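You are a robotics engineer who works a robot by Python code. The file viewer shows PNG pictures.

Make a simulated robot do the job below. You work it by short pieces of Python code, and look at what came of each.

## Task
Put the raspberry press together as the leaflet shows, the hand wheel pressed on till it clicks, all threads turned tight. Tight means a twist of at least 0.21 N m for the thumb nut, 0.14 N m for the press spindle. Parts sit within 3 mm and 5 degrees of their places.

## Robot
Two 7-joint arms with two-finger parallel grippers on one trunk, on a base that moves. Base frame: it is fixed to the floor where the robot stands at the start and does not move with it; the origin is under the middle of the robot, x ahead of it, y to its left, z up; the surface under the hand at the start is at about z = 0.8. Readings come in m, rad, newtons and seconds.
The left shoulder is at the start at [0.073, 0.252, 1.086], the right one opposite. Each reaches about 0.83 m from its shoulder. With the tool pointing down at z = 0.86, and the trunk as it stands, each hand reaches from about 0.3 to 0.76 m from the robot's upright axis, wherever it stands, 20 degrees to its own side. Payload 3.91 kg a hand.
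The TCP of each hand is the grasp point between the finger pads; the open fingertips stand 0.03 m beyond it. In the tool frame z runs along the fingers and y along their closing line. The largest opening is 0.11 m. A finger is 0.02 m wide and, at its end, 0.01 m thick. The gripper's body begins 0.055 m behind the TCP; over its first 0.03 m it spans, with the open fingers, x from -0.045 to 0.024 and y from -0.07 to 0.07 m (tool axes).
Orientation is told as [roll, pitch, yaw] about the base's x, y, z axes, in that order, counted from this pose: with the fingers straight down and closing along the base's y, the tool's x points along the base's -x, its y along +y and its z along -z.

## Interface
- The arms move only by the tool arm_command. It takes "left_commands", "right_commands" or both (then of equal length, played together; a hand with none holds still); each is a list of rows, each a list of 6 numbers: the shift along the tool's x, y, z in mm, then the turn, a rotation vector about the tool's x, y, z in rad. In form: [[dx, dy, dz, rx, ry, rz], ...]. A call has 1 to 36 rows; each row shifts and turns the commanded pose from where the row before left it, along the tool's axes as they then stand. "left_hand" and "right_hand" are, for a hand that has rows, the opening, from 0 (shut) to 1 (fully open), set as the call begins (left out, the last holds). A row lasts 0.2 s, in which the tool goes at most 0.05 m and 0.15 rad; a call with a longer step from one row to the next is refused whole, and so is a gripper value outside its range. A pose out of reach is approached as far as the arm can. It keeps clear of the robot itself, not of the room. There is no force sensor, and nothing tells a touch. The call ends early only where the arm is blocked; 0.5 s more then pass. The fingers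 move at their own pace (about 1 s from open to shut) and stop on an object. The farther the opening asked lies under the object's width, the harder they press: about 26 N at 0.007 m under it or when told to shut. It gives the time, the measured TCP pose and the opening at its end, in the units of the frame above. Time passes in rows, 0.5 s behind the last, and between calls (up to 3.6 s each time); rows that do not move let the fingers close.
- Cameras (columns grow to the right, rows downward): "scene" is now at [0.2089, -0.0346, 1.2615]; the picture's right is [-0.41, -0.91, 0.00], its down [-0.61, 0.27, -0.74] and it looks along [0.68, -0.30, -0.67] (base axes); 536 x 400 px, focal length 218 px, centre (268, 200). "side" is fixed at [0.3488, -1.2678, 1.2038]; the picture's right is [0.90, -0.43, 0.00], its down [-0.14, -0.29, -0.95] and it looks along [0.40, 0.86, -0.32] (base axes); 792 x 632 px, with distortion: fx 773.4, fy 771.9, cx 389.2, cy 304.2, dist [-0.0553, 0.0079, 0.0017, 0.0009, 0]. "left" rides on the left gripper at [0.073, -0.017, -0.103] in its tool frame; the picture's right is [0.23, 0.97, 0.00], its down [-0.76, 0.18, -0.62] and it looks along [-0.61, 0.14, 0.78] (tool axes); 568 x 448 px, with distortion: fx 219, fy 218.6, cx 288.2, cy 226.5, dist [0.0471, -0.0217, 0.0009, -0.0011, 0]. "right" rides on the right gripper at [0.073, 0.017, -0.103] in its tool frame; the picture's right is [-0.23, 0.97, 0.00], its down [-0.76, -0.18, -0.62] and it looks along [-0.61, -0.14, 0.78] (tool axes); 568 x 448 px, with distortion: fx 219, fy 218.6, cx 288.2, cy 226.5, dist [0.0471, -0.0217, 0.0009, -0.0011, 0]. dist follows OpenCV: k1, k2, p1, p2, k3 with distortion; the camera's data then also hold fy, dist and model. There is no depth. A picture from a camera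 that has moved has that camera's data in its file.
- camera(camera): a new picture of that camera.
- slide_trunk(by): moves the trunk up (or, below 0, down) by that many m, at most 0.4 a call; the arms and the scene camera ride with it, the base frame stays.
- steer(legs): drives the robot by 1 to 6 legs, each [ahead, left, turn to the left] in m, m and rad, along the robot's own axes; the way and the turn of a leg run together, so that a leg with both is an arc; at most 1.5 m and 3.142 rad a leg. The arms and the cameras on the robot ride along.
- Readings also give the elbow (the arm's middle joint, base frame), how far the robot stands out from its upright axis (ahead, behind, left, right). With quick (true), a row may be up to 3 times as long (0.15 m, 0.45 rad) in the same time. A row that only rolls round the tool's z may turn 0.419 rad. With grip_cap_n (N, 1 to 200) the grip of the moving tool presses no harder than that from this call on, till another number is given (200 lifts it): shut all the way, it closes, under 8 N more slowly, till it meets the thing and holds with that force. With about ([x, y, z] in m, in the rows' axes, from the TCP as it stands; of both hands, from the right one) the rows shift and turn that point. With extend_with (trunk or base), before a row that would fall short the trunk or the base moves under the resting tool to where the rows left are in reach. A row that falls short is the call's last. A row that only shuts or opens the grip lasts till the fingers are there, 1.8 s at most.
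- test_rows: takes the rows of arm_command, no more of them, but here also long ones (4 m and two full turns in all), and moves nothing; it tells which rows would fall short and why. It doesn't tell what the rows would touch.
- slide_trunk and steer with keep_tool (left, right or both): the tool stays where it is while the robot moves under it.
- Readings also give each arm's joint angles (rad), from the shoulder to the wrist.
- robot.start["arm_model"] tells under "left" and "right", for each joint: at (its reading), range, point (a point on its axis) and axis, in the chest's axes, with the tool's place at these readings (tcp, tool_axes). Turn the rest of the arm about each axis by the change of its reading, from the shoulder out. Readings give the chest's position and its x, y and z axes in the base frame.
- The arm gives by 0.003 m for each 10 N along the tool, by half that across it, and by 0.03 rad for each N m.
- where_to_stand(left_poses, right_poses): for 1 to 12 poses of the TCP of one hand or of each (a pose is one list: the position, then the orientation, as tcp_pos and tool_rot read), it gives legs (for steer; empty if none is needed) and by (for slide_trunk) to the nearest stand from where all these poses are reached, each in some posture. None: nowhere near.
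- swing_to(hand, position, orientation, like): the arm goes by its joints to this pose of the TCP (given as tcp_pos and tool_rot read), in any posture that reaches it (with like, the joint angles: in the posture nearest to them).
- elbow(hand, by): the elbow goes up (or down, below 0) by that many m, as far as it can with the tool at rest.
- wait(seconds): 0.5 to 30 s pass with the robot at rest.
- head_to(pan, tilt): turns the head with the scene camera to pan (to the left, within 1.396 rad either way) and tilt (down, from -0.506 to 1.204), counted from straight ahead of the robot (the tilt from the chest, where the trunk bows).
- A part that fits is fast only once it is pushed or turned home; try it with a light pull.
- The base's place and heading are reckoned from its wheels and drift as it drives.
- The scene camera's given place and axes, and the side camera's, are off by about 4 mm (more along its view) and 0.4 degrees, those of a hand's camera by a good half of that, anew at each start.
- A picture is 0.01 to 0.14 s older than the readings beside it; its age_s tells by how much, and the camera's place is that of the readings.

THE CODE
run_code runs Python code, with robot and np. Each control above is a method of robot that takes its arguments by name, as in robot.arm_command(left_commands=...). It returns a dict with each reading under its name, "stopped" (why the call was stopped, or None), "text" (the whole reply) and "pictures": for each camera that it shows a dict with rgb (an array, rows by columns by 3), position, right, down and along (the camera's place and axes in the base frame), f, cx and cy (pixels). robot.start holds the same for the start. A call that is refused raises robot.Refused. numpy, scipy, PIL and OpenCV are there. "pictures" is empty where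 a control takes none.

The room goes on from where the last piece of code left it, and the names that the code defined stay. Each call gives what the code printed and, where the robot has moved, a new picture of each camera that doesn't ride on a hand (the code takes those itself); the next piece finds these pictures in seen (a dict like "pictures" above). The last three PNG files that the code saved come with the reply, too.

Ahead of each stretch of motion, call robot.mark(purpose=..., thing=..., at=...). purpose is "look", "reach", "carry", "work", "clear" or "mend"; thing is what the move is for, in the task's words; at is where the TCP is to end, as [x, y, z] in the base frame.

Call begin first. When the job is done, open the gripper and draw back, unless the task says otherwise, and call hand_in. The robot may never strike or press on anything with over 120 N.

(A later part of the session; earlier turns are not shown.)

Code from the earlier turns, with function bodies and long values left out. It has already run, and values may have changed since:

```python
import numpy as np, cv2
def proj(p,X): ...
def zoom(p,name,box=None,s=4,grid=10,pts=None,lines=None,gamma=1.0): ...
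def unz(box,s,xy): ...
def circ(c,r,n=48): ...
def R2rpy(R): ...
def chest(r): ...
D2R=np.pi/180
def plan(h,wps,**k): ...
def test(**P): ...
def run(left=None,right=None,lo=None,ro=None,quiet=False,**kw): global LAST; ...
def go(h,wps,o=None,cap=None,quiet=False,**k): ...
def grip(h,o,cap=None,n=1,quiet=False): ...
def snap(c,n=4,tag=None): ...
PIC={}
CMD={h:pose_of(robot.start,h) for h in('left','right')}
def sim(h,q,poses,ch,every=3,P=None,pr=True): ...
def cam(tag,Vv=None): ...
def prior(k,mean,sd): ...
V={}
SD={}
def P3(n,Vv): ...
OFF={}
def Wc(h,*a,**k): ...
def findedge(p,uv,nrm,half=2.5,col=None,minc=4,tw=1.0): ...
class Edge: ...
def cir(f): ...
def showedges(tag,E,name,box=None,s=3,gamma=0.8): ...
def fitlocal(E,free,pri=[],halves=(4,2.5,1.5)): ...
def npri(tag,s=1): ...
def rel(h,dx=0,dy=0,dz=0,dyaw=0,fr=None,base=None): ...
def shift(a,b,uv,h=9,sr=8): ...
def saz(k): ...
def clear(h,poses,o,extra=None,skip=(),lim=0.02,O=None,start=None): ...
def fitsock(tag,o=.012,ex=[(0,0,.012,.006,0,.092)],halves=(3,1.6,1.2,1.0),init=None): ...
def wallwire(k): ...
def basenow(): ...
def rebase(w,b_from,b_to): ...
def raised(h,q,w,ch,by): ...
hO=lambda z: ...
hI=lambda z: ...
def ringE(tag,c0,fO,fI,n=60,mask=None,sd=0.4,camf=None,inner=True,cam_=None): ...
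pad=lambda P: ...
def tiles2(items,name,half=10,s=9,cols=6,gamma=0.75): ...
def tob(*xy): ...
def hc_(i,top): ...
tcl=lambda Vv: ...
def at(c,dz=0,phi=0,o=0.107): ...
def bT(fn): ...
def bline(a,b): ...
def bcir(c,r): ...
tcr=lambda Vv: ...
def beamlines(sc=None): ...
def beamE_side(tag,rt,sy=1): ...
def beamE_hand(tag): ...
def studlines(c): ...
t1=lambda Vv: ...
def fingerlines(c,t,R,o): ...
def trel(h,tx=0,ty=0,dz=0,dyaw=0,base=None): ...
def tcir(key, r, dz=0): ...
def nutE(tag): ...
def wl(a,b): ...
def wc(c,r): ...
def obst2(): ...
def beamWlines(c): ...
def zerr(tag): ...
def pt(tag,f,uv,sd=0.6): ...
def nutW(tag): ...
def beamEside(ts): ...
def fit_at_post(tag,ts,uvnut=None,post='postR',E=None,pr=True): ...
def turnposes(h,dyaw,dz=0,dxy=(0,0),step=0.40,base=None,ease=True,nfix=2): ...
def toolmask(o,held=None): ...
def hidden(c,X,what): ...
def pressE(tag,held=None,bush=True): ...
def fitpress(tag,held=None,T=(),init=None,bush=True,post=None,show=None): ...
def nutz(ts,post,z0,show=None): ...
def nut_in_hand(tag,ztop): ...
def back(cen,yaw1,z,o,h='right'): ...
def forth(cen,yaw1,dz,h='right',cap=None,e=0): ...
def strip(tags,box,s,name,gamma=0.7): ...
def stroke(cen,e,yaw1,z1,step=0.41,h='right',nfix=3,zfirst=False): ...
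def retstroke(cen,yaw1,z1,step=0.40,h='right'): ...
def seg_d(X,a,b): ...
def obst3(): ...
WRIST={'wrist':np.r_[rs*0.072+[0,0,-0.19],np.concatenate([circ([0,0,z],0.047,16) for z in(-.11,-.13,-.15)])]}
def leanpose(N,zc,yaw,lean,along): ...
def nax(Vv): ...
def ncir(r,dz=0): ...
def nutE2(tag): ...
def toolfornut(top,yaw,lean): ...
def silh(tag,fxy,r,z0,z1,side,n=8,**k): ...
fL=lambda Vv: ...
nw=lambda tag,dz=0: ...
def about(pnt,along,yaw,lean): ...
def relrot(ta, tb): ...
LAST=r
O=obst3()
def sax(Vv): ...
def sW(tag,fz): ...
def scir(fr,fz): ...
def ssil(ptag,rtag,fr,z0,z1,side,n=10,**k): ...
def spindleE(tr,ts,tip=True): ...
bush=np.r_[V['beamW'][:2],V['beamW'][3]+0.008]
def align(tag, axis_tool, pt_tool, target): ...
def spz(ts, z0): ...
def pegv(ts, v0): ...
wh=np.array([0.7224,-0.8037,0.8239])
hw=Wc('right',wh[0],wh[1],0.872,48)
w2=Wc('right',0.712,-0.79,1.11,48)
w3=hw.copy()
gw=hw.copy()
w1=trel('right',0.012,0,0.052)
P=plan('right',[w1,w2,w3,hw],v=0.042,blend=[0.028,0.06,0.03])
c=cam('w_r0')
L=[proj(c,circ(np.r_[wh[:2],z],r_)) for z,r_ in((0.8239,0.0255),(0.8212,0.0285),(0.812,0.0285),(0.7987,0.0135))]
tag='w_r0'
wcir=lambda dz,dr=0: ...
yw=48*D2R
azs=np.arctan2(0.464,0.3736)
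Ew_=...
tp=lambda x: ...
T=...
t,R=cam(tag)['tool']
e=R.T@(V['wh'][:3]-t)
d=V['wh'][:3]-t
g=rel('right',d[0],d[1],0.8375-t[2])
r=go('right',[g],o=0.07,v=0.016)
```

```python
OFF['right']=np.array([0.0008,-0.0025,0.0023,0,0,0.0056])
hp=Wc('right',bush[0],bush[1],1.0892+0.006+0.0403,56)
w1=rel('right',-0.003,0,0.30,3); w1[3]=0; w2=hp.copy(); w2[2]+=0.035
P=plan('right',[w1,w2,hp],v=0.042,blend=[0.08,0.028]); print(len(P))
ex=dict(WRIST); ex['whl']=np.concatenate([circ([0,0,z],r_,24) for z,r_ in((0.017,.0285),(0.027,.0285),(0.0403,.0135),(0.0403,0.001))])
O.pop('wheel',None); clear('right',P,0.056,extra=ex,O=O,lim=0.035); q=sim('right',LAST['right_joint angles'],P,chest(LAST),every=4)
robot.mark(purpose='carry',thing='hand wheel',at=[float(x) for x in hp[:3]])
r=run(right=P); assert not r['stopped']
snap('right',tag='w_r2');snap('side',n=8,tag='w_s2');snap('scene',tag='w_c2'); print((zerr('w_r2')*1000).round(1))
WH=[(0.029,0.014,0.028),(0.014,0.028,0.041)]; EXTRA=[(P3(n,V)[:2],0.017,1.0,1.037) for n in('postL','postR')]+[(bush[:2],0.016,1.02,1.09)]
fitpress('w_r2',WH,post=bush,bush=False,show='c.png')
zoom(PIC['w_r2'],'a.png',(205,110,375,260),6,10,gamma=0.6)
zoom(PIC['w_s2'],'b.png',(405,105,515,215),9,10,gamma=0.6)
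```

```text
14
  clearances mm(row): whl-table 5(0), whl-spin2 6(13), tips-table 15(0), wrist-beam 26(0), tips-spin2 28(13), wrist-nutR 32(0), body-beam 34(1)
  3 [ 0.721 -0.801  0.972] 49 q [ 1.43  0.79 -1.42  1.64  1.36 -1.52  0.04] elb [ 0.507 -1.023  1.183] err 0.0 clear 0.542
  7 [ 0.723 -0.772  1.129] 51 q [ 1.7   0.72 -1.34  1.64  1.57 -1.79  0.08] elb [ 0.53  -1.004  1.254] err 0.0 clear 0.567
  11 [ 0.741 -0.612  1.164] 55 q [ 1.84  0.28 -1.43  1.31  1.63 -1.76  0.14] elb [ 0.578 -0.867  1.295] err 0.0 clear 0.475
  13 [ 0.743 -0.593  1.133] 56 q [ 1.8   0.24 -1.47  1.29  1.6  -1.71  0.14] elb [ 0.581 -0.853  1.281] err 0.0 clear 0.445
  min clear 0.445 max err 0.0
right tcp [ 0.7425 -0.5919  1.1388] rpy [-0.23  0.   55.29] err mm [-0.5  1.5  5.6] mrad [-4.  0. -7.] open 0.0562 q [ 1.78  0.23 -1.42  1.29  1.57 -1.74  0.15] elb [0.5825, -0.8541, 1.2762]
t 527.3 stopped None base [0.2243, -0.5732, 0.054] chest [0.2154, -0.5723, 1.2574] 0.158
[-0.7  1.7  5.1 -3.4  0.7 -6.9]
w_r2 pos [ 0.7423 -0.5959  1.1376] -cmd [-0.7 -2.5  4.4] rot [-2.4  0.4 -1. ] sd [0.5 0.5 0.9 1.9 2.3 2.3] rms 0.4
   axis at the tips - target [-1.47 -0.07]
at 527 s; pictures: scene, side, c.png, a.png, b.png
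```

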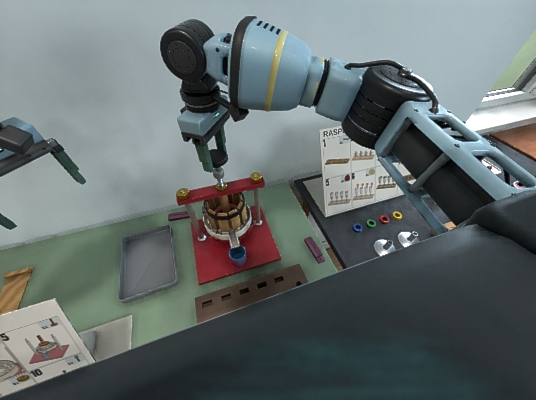

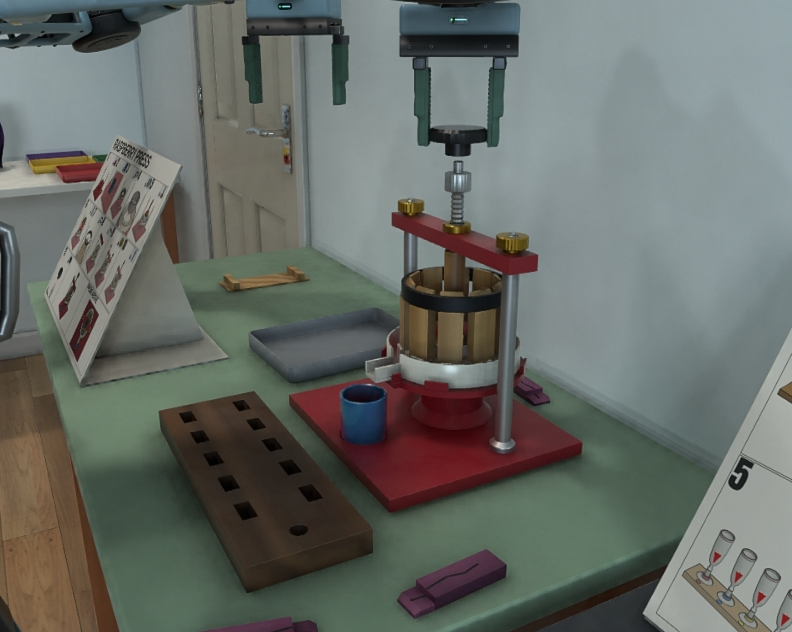

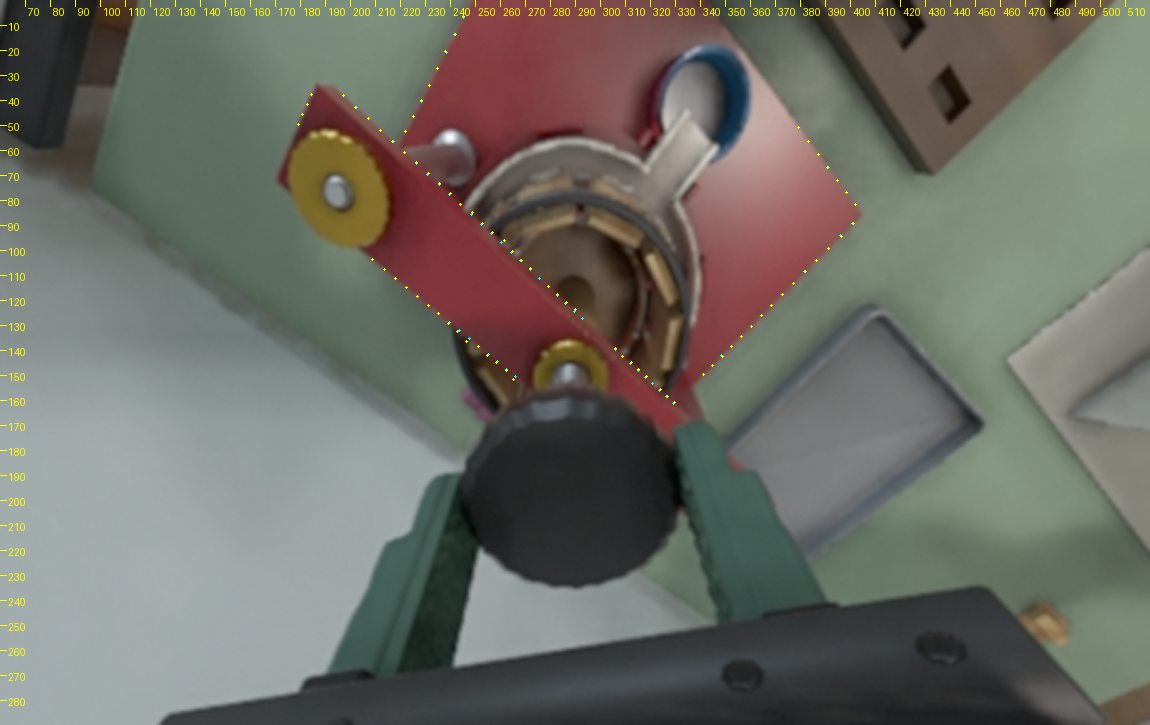

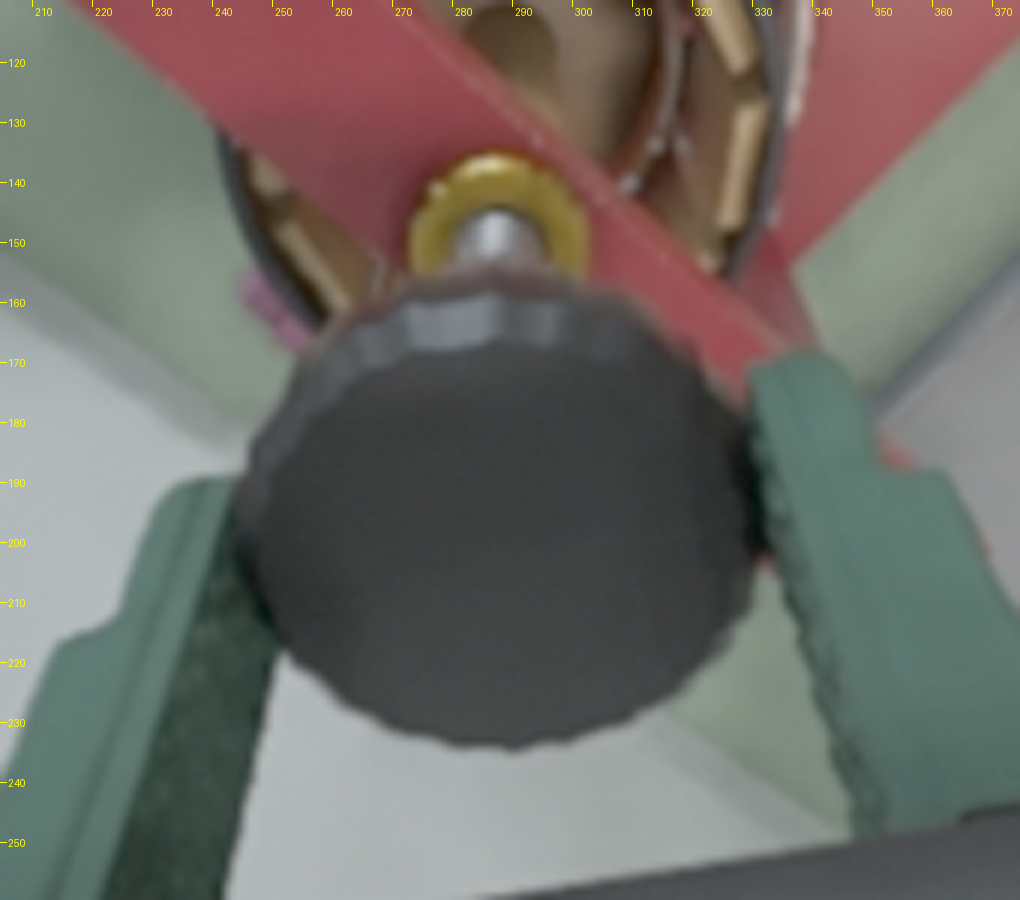

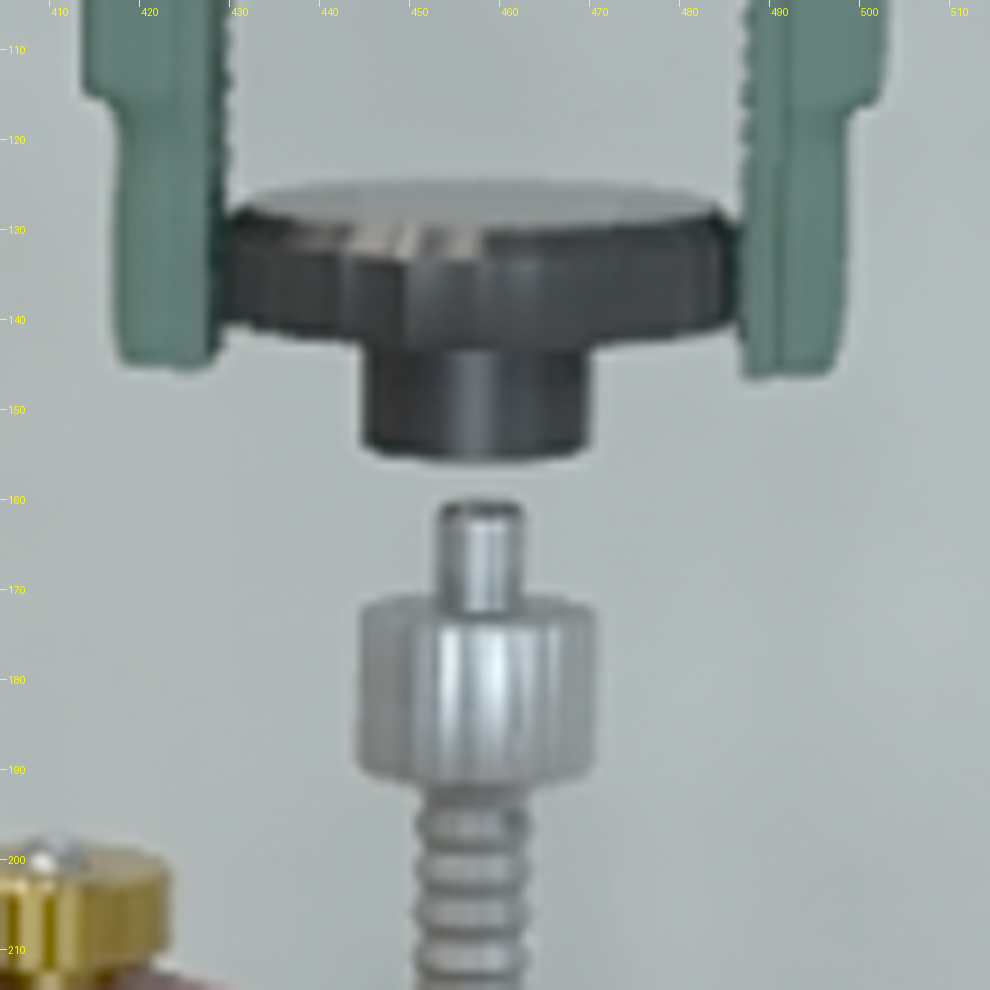

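```python
tag='w_r2'; ts='w_s2'; V['whT']=np.array([0.0,0,0.0175,0.0282,0.0255])
wW=lambda tag,dz:(lambda Vv:(lambda t,R:t+R@(Vv['whT'][:3]+[0,0,dz]))(*cam(tag,Vv)['tool']))
Ew_=[Edge(tag,tcir('whT',lambda Vv:Vv['whT'][3]),np.linspace(1.95,4.3,30),camf=tcr),Edge(tag,tcir('whT',lambda Vv:Vv['whT'][4],-0.003),np.linspace(-.9,.5,14),camf=tcr,minc=2),
     Edge(tag,tcir('whT',lambda Vv:Vv['whT'][3]),np.linspace(-.5,.3,10),camf=tcr,minc=2),Edge(tag,tcir('whT',lambda Vv:Vv['whT'][3],0.009),np.r_[np.linspace(-1.1,-.4,8),np.linspace(.5,1.,6)],camf=tcr,minc=2,sd=1)]
Ep=pressE(tag,WH,False)+[Edge(tag,wc(lambda d:[0,0,d[6]],lambda d:d[5]),yw+np.pi+0.14-V['beamW'][2]+np.linspace(-1.4,1.4,14))]
T=[pt(ts,wW(tag,0.0215),unz((405,105),9,(476.5,449)),0.35),pt(ts,wW(tag,-0.003),unz((405,105),9,(481,203)),0.35)]
fitlocal(Ew_+Ep,['whT','n_'+tag],T+[npri(tag,3),prior('whT',V['whT'].copy(),[.003,.0006,.0012,.0004,.001])],halves=(3,2,1.5))
print((V['whT']*1000).round(2),(SD['whT']*1000).round(2),[t(V).round(1) for t in T])
# the peg's own place, from the picture with the open hand round it
c=cam('sp_r11'); zoom(PIC['sp_r11'],'b.png',(255,160,325,240),10,10,gamma=0.7,lines=[proj(c,circ(np.r_[bush[:2],z],r_)) for z,r_ in((1.0892,0.0048),(1.0773,0.013),(1.0593,0.013))])
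pegW=np.r_[bush[:2],1.0892]; print('peg in side',proj(cam(ts),pegW),unz((405,105),9,(480.5,505)))
print('hub - peg',((wW(tag,0.0215)(V)-pegW)*1000).round(2),R2rpy(cam(tag)['tool'][1]))
showedges(tag,Ew_+Ep,'a.png',(225,120,350,245),7,gamma=0.6)
```

```text
n [30, 14, 8, 11, 15, 30, 4, 7, 8, 15, 14] rms [0.42, 0.35, 0.45, 0.91, 0.61, 0.43, 0.11, 0.11, 0.18, 0.15, 0.68]
[ 0.06 -0.35 18.2  28.43 25.39] [0.41 0.24 0.62 0.2  0.26] [array([-0.1, -5.4]), array([0. , 1.5])]
peg in side [458.0095 160.9932] [457.9444 160.6667]
hub - peg [-1.06 -0.33  8.49] [-0.0021  0.0008  0.9707]
at 527 s; pictures: b.png, a.png
```

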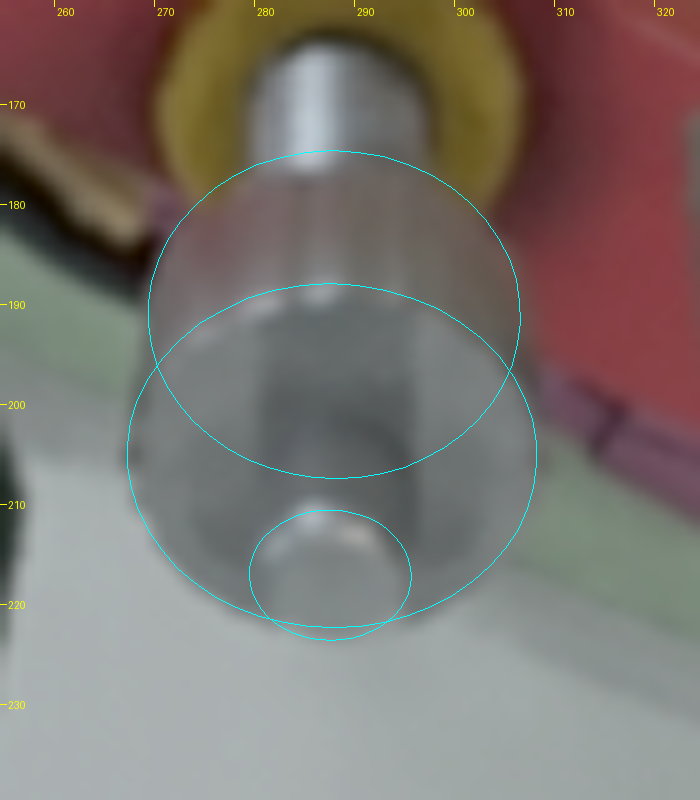

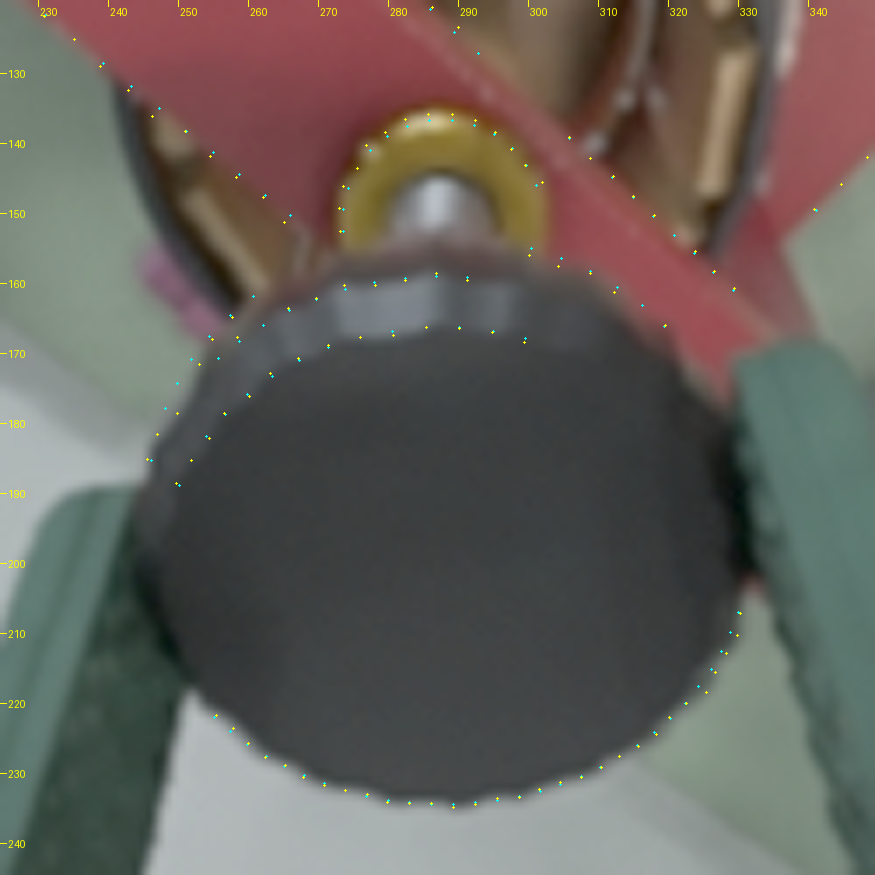

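```python
T=[pt(ts,wW(tag,0.0239),unz((405,105),9,(476.5,449)),0.35),pt(ts,wW(tag,-0.003),unz((405,105),9,(481,203)),0.35)]
fitlocal(Ew_+Ep,['whT','n_'+tag],T+[npri(tag,3),prior('whT',V['whT'].copy(),[.003,.0006,.0012,.0004,.001])],halves=(1.5,))
d=wW(tag,0.0239)(V)-pegW; print((V['whT']*1000).round(2),[t(V).round(1) for t in T],(d*1000).round(2))
a=rel('right',-d[0],-d[1],-0.002); b=rel('right',-d[0],-d[1],-d[2]-0.004)
robot.mark(purpose='carry',thing='hand wheel',at=[float(x) for x in b[:3]])
r=run(right=[a,a+(b-a)*0.4,b]); assert not r['stopped']
snap('right',tag='w_r3');snap('side',n=6,tag='w_s3'); print((zerr('w_r3')*1000).round(1)); fitpress('w_r3',WH,post=bush,bush=False)
def wheeltop(ts,v0):
    uv=np.array([[458.5+d,v0] for d in(-6,-3,0,3,6)]); d,ok=findedge(PIC[ts],uv,np.array([[0,1.]]*5),half=5,col=(-1,-1,-1),minc=2,tw=1); return np.round(np.median((v0+d)[ok]),2)
strip(['w_s2','w_s3'],(410,115,505,200),7,'a.png',gamma=0.6)
```

```text
n [30, 14, 8, 12, 15, 30, 4, 7, 8, 15, 14] rms [0.48, 0.32, 0.4, 1.09, 0.7, 0.42, 0.09, 0.07, 0.2, 0.24, 0.53]
[-0.01 -0.51 18.28 28.49 25.39] [array([-0.3,  0. ]), array([-0., -0.])] [-0.99 -0.18  6.6 ]
right tcp [ 0.7431 -0.5926  1.1272] rpy [-0.11  0.   55.29] err mm [-0.9  0.6  4.6] mrad [-2.  0. -7.] open 0.0562 q [ 1.77  0.23 -1.43  1.29  1.56 -1.73  0.15] elb [0.5815, -0.8532, 1.2674]
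t 528.3 stopped None base [0.2243, -0.5732, 0.054] chest [0.2156, -0.5723, 1.2574] 0.159
[-0.3  0.4  3.8 -2.   0.8 -6. ]
w_r3 pos [ 0.7437 -0.5958  1.1264] -cmd [-0.3 -2.6  3.8] rot [-0.9  0.6 -0.2] sd [0.5 0.5 0.8 1.9 2.3 2.3] rms 0.34
   axis at the tips - target [-0.14  0.03]
at 528 s; pictures: scene, side, a.png
```

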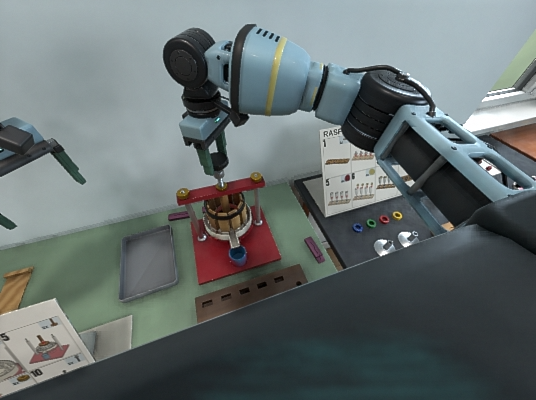

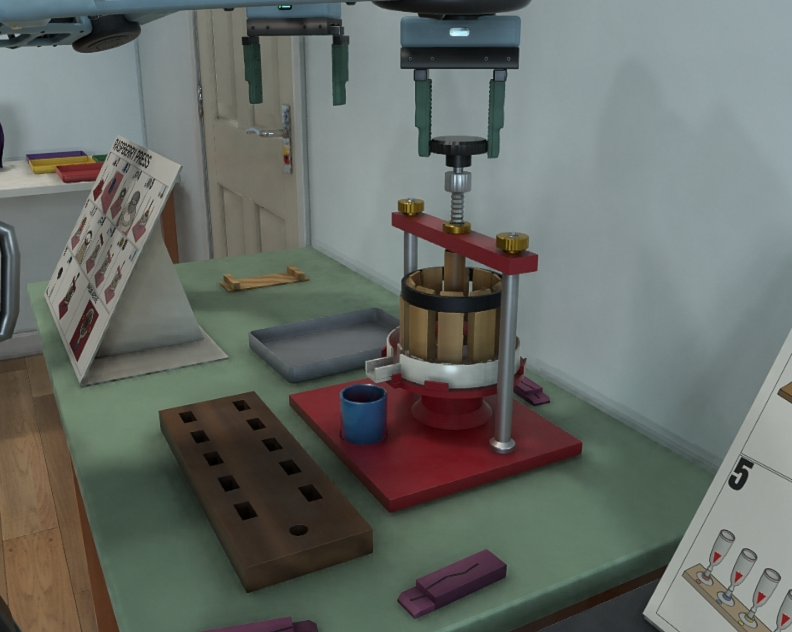

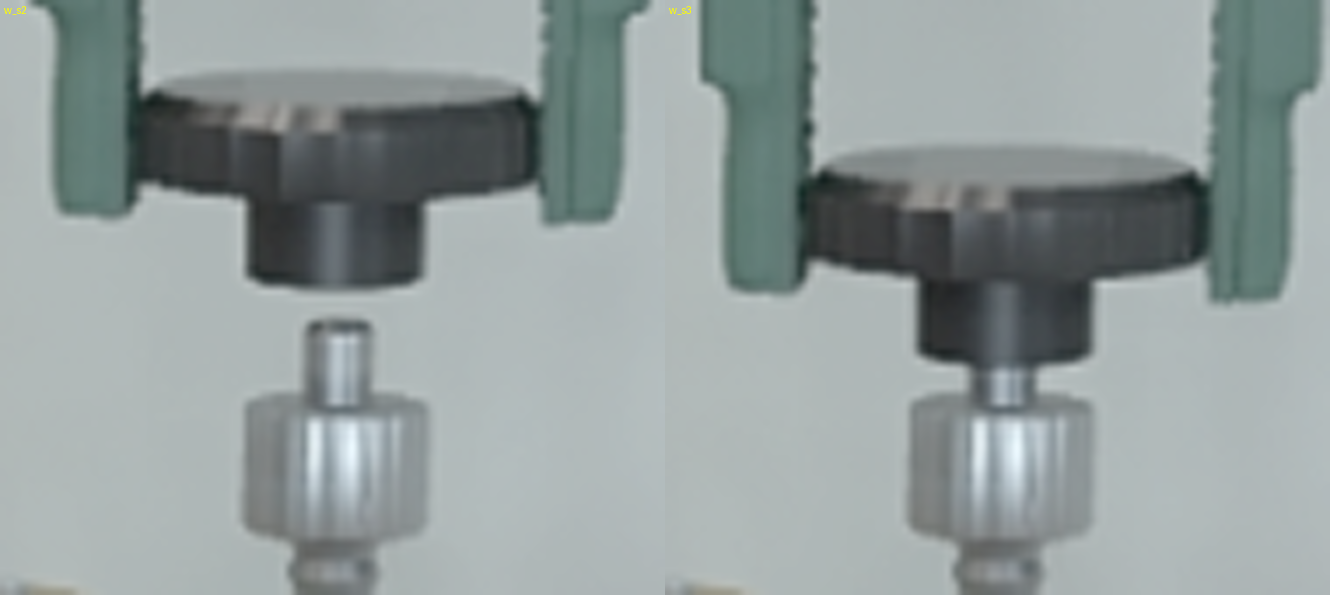

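```python
zfree=CMD['right'][2]-0.0073
b=rel('right',0,0,-0.0123)
robot.mark(purpose='work',thing='hand wheel',at=[float(x) for x in rel('right',0,0,-0.0073)[:3]])
r=go('right',[b],n=4)
snap('right',tag='w_r4');snap('side',n=6,tag='w_s4'); print((zerr('w_r4')*1000).round(1)); fitpress('w_r4',WH,post=bush,bush=False)
print([wheeltop(t,v) for t,v in(('w_s2',124.5),('w_s3',135.5),('w_s4',141.5))])
strip(['w_s3','w_s4'],(410,115,505,200),7,'a.png',gamma=0.6)
```

```text
right tcp [ 0.7436 -0.5928  1.1205] rpy [-0.11 -0.11 55.29] err mm [-0.4  0.4 10.2] mrad [-2. -2. -7.] open 0.0562 q [ 1.75  0.23 -1.43  1.29  1.55 -1.72  0.15] elb [0.583, -0.8498, 1.2634]
t 529.3 stopped None base [0.2243, -0.5732, 0.054] chest [0.2149, -0.5714, 1.2561] 0.157
[-0.7  0.8  9.1 -2.  -0.1 -6.8]
w_r4 pos [ 0.7438 -0.5954  1.1195] -cmd [-0.2 -2.2  9.2] rot [-0.7 -0.4 -0.8] sd [0.5 0.5 0.8 1.9 2.2 2.2] rms 0.28
   axis at the tips - target [0.02 0.48]
[np.float64(129.73), np.float64(135.33), np.float64(141.68)]
at 529 s; pictures: scene, side, a.png
```

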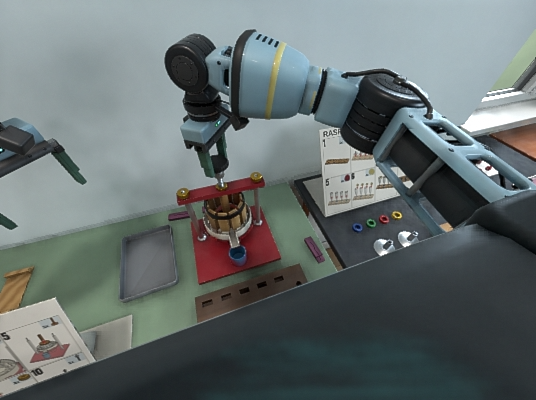

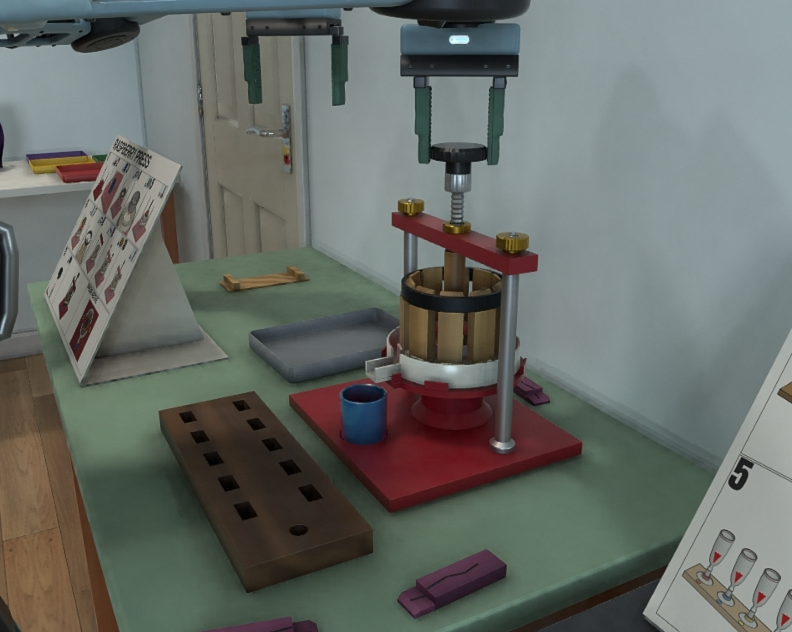

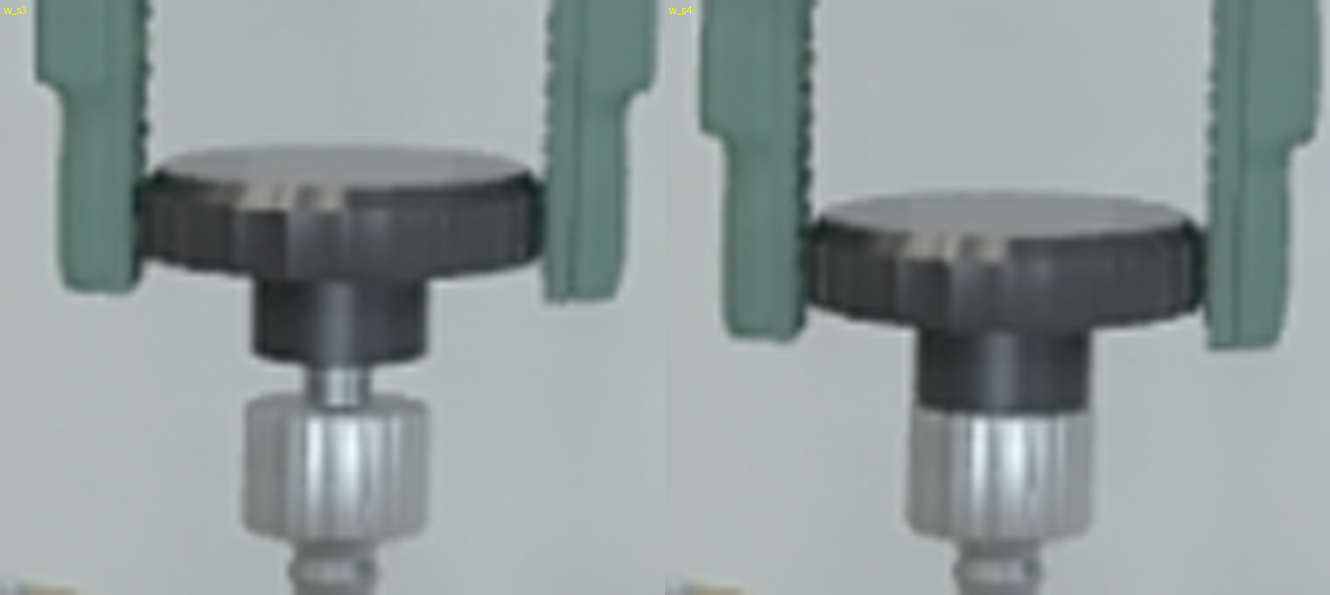

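```python
zhome=CMD['right'][2]+0.0054
b=rel('right',0,0,-0.0035)
r=go('right',[b],n=2,quiet=True); assert not r['stopped']
snap('side',n=6,tag='w_s5'); print(r['right_tcp_pos'])
u=CMD['right'].copy(); u[2]=zhome+0.003
robot.mark(purpose='work',thing='hand wheel',at=[float(x) for x in u[:3]])
r=go('right',[u],n=4)
snap('right',tag='w_r6');snap('side',n=6,tag='w_s6'); print((zerr('w_r6')*1000).round(1)); fitpress('w_r6',WH,post=bush,bush=False)
print([wheeltop(t,141.5) for t in('w_s4','w_s5','w_s6')])
strip(['w_s4','w_s5','w_s6'],(412,128,502,200),5,'a.png',gamma=0.6)
```

```text
[0.7436, -0.5928, 1.1205]
right tcp [ 0.7437 -0.5928  1.1205] rpy [ 0.06 -0.11 55.23] err mm [-0.3  0.4  1.8] mrad [ 1. -2. -8.] open 0.0562 q [ 1.75  0.24 -1.43  1.3   1.55 -1.72  0.15] elb [0.5826, -0.8521, 1.264]
t 531.1 stopped None base [0.2243, -0.5732, 0.054] chest [0.2183, -0.5721, 1.2561] 0.16
[-0.6  0.9  0.8 -0.2 -0.3 -7.2]
w_r6 pos [ 0.7441 -0.5955  1.1194] -cmd [ 0.1 -2.3  0.7] rot [ 0.7 -0.5 -0.7] sd [0.5 0.5 0.8 1.8 2.2 2.2] rms 0.31
   axis at the tips - target [0.26 0.44]
[np.float64(141.68), np.float64(141.85), np.float64(141.82)]
at 531 s; pictures: scene, side, a.png
```

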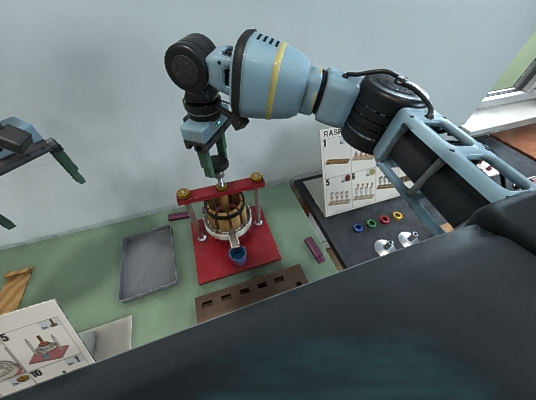

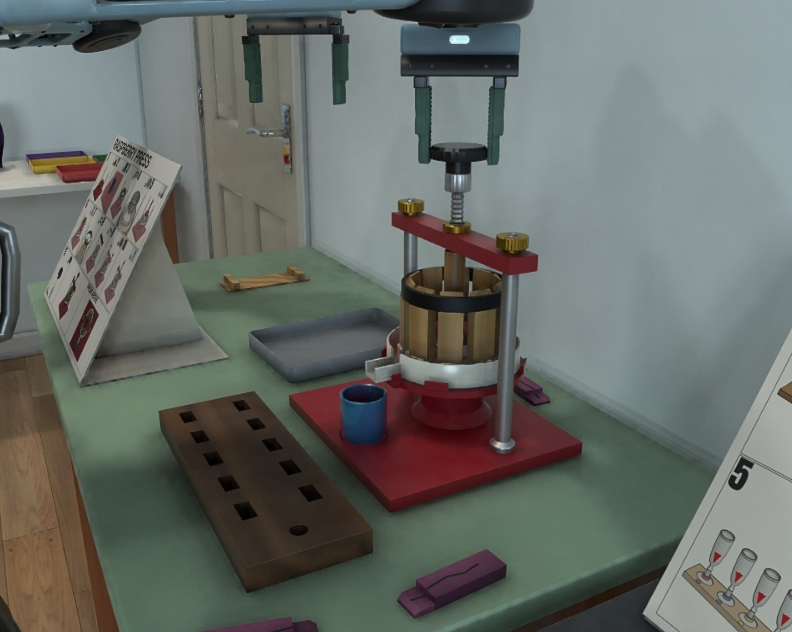

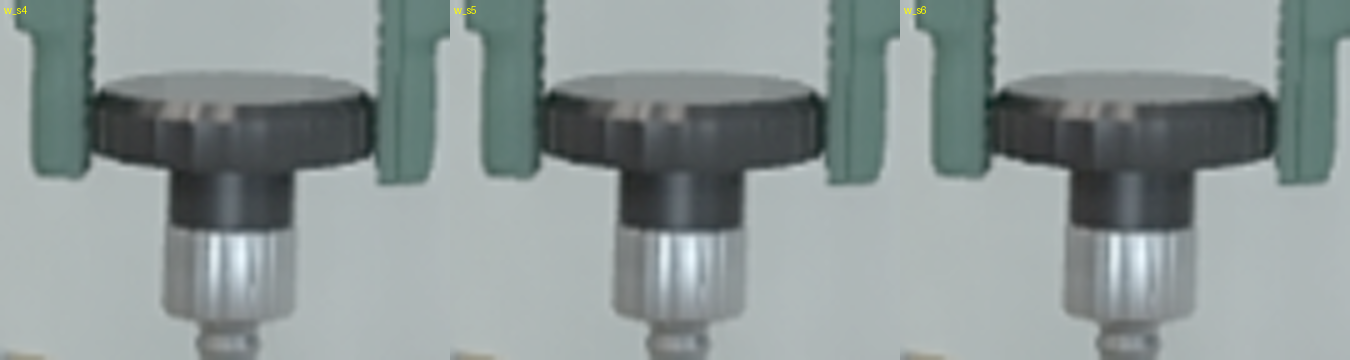

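```python
robot.mark(purpose='clear',thing='hand wheel',at=[float(x) for x in rel('right',0,0,0.05)[:3]])
grip('right',0.076,quiet=True)
snap('right',tag='w_r7');snap('side',n=6,tag='w_s7'); print((zerr('w_r7')*1000).round(1)); fitpress('w_r7',WH,post=bush,bush=False)
print([wheeltop(t,141.5) for t in('w_s6','w_s7')], shift(PIC['w_s6']['rgb'],PIC['w_s7']['rgb'],(459,42)),shift(PIC['w_s6']['rgb'],PIC['w_s7']['rgb'],(408,55)))
strip(['w_s6','w_s7'],(392,20,528,200),5,'a.png',gamma=0.6)
```

```text
[ 0.1  1.   3.4  0.3 -1.4 -6.4]
w_r7 pos [ 0.7442 -0.5955  1.1224] -cmd [ 0.2 -2.3  3.7] rot [ 1.  -2.  -1.2] sd [0.5 0.5 0.8 1.9 2.2 2.2] rms 0.36
   axis at the tips - target [0.4  0.47]
[np.float64(141.82), np.float64(141.73)] (array([-0.0094, -3.4066]), 0.9825192093849182) (array([-0.0008, -3.3791]), 0.9963343143463135)
at 532 s; pictures: scene, side, a.png
```

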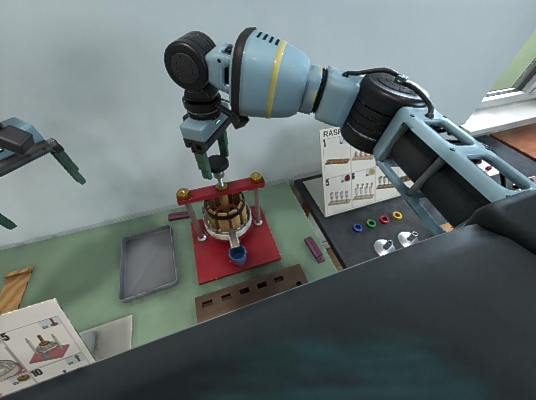

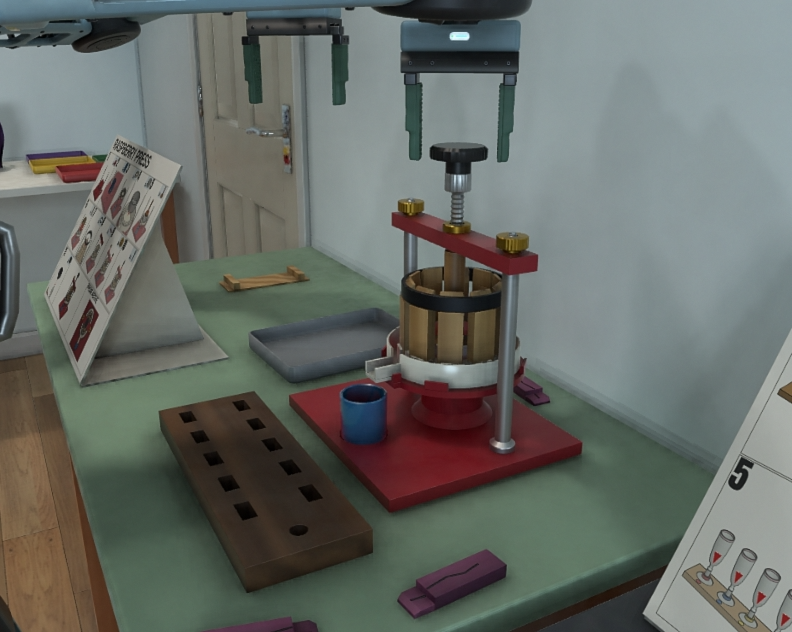

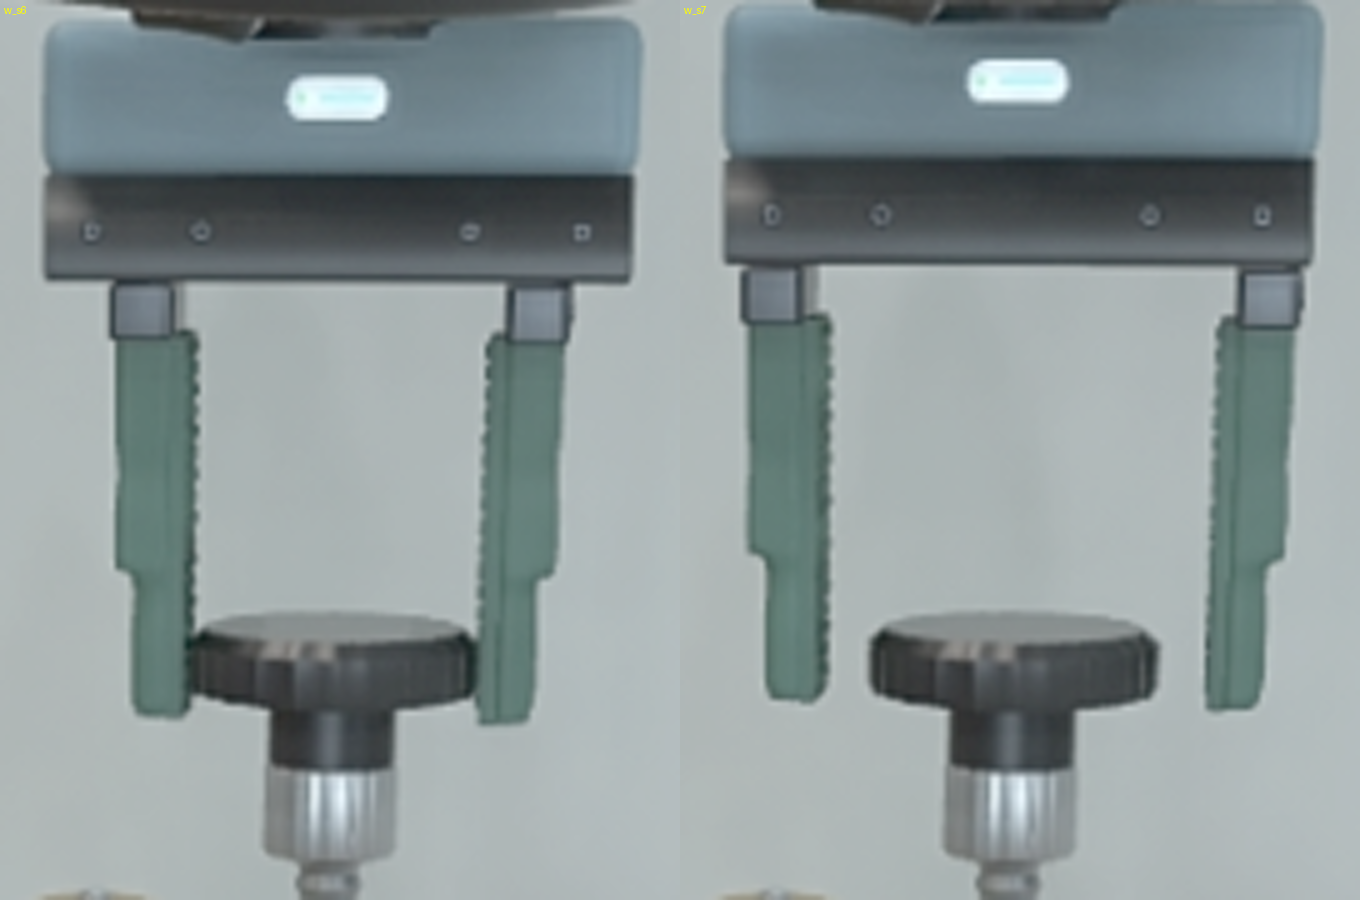

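```python
w1=rel('right',0,0,0.055); w2=rel('right',-0.11,-0.10,0.08)
P=plan('right',[w1,w2],v=0.04,blend=0.03); q=sim('right',LAST['right_joint angles'],P,chest(LAST),every=9)
robot.mark(purpose='clear',thing='hand wheel',at=[float(x) for x in w2[:3]])
r=run(right=P)
snap('right',tag='fin_r');snap('side',n=8,tag='fin_s');snap('scene',n=6,tag='fin_c');snap('left',tag='fin_l')
zoom(PIC['fin_s'],'a.png',(320,130,600,470),3.4,20,gamma=0.75)
zoom(PIC['fin_c'],'b.png',(160,150,300,300),7,10,gamma=0.75)
print([(uv,shift(PIC['bk_side']['rgb'],PIC['fin_s']['rgb'],uv)[0].round(2).tolist()) for uv in[(390,500),(578,445),(293,400),(450,300),(363,410),(380,370),(245,510),(450,580),(100,250),(300,340),(530,392),(740,480)]])
print(nutz('fin_s','postR',1.033),nutz('fin_s','postL',1.033),[(t,uv,shift(PIC[t]['rgb'],PIC['fin_s']['rgb'],uv)[0].round(2).tolist()) for t,uv in(('n2_s2',(512,242)),('sp_s0',(410,206)),('sp_s11',(458,183)))])
strip(['sp_s0','fin_s'],(385,190,545,280),4,'c.png')
```

```text
6 [ 0.634 -0.693  1.199] 56 q [ 1.96  0.63 -1.43  1.88  1.83 -1.77  0.37] elb [ 0.539 -0.979  1.321] err 0.0 clear 0.517
  min clear 0.444 max err 0.0
right tcp [ 0.6342 -0.6919  1.2022] rpy [-0.06 -0.11 55.23] err mm [0.2 1.3 3.5] mrad [-1. -2. -8.] open 0.0756 q [ 1.97  0.62 -1.44  1.87  1.84 -1.77  0.38] elb [0.5354, -0.9767, 1.3233]
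t 533.6 stopped None base [0.2244, -0.5732, 0.054] chest [0.2178, -0.572, 1.256] 0.16
[((390, 500), [-0.04, 0.06]), ((578, 445), [-0.09, -0.1]), ((293, 400), [0.02, -0.04]), ((450, 300), [0.19, 0.08]), ((363, 410), [-1.04, -0.32]), ((380, 370), [-0.43, -0.29]), ((245, 510), [-0.52, 0.01]), ((450, 580), [-0.17, -0.05]), ((100, 250), [-0.05, -0.02]), ((300, 340), [0.03, -0.04]), ((530, 392), [0.0, -0.03]), ((740, 480), [0.02, -0.03])]
1.0327571354952436 1.0327406166470097 [('n2_s2', (512, 242), [-0.18, 0.27]), ('sp_s0', (410, 206), [0.0, -0.1]), ('sp_s11', (458, 183), [0.1, 0.39])]
at 534 s; pictures: scene, side, a.png, b.png, c.png
```

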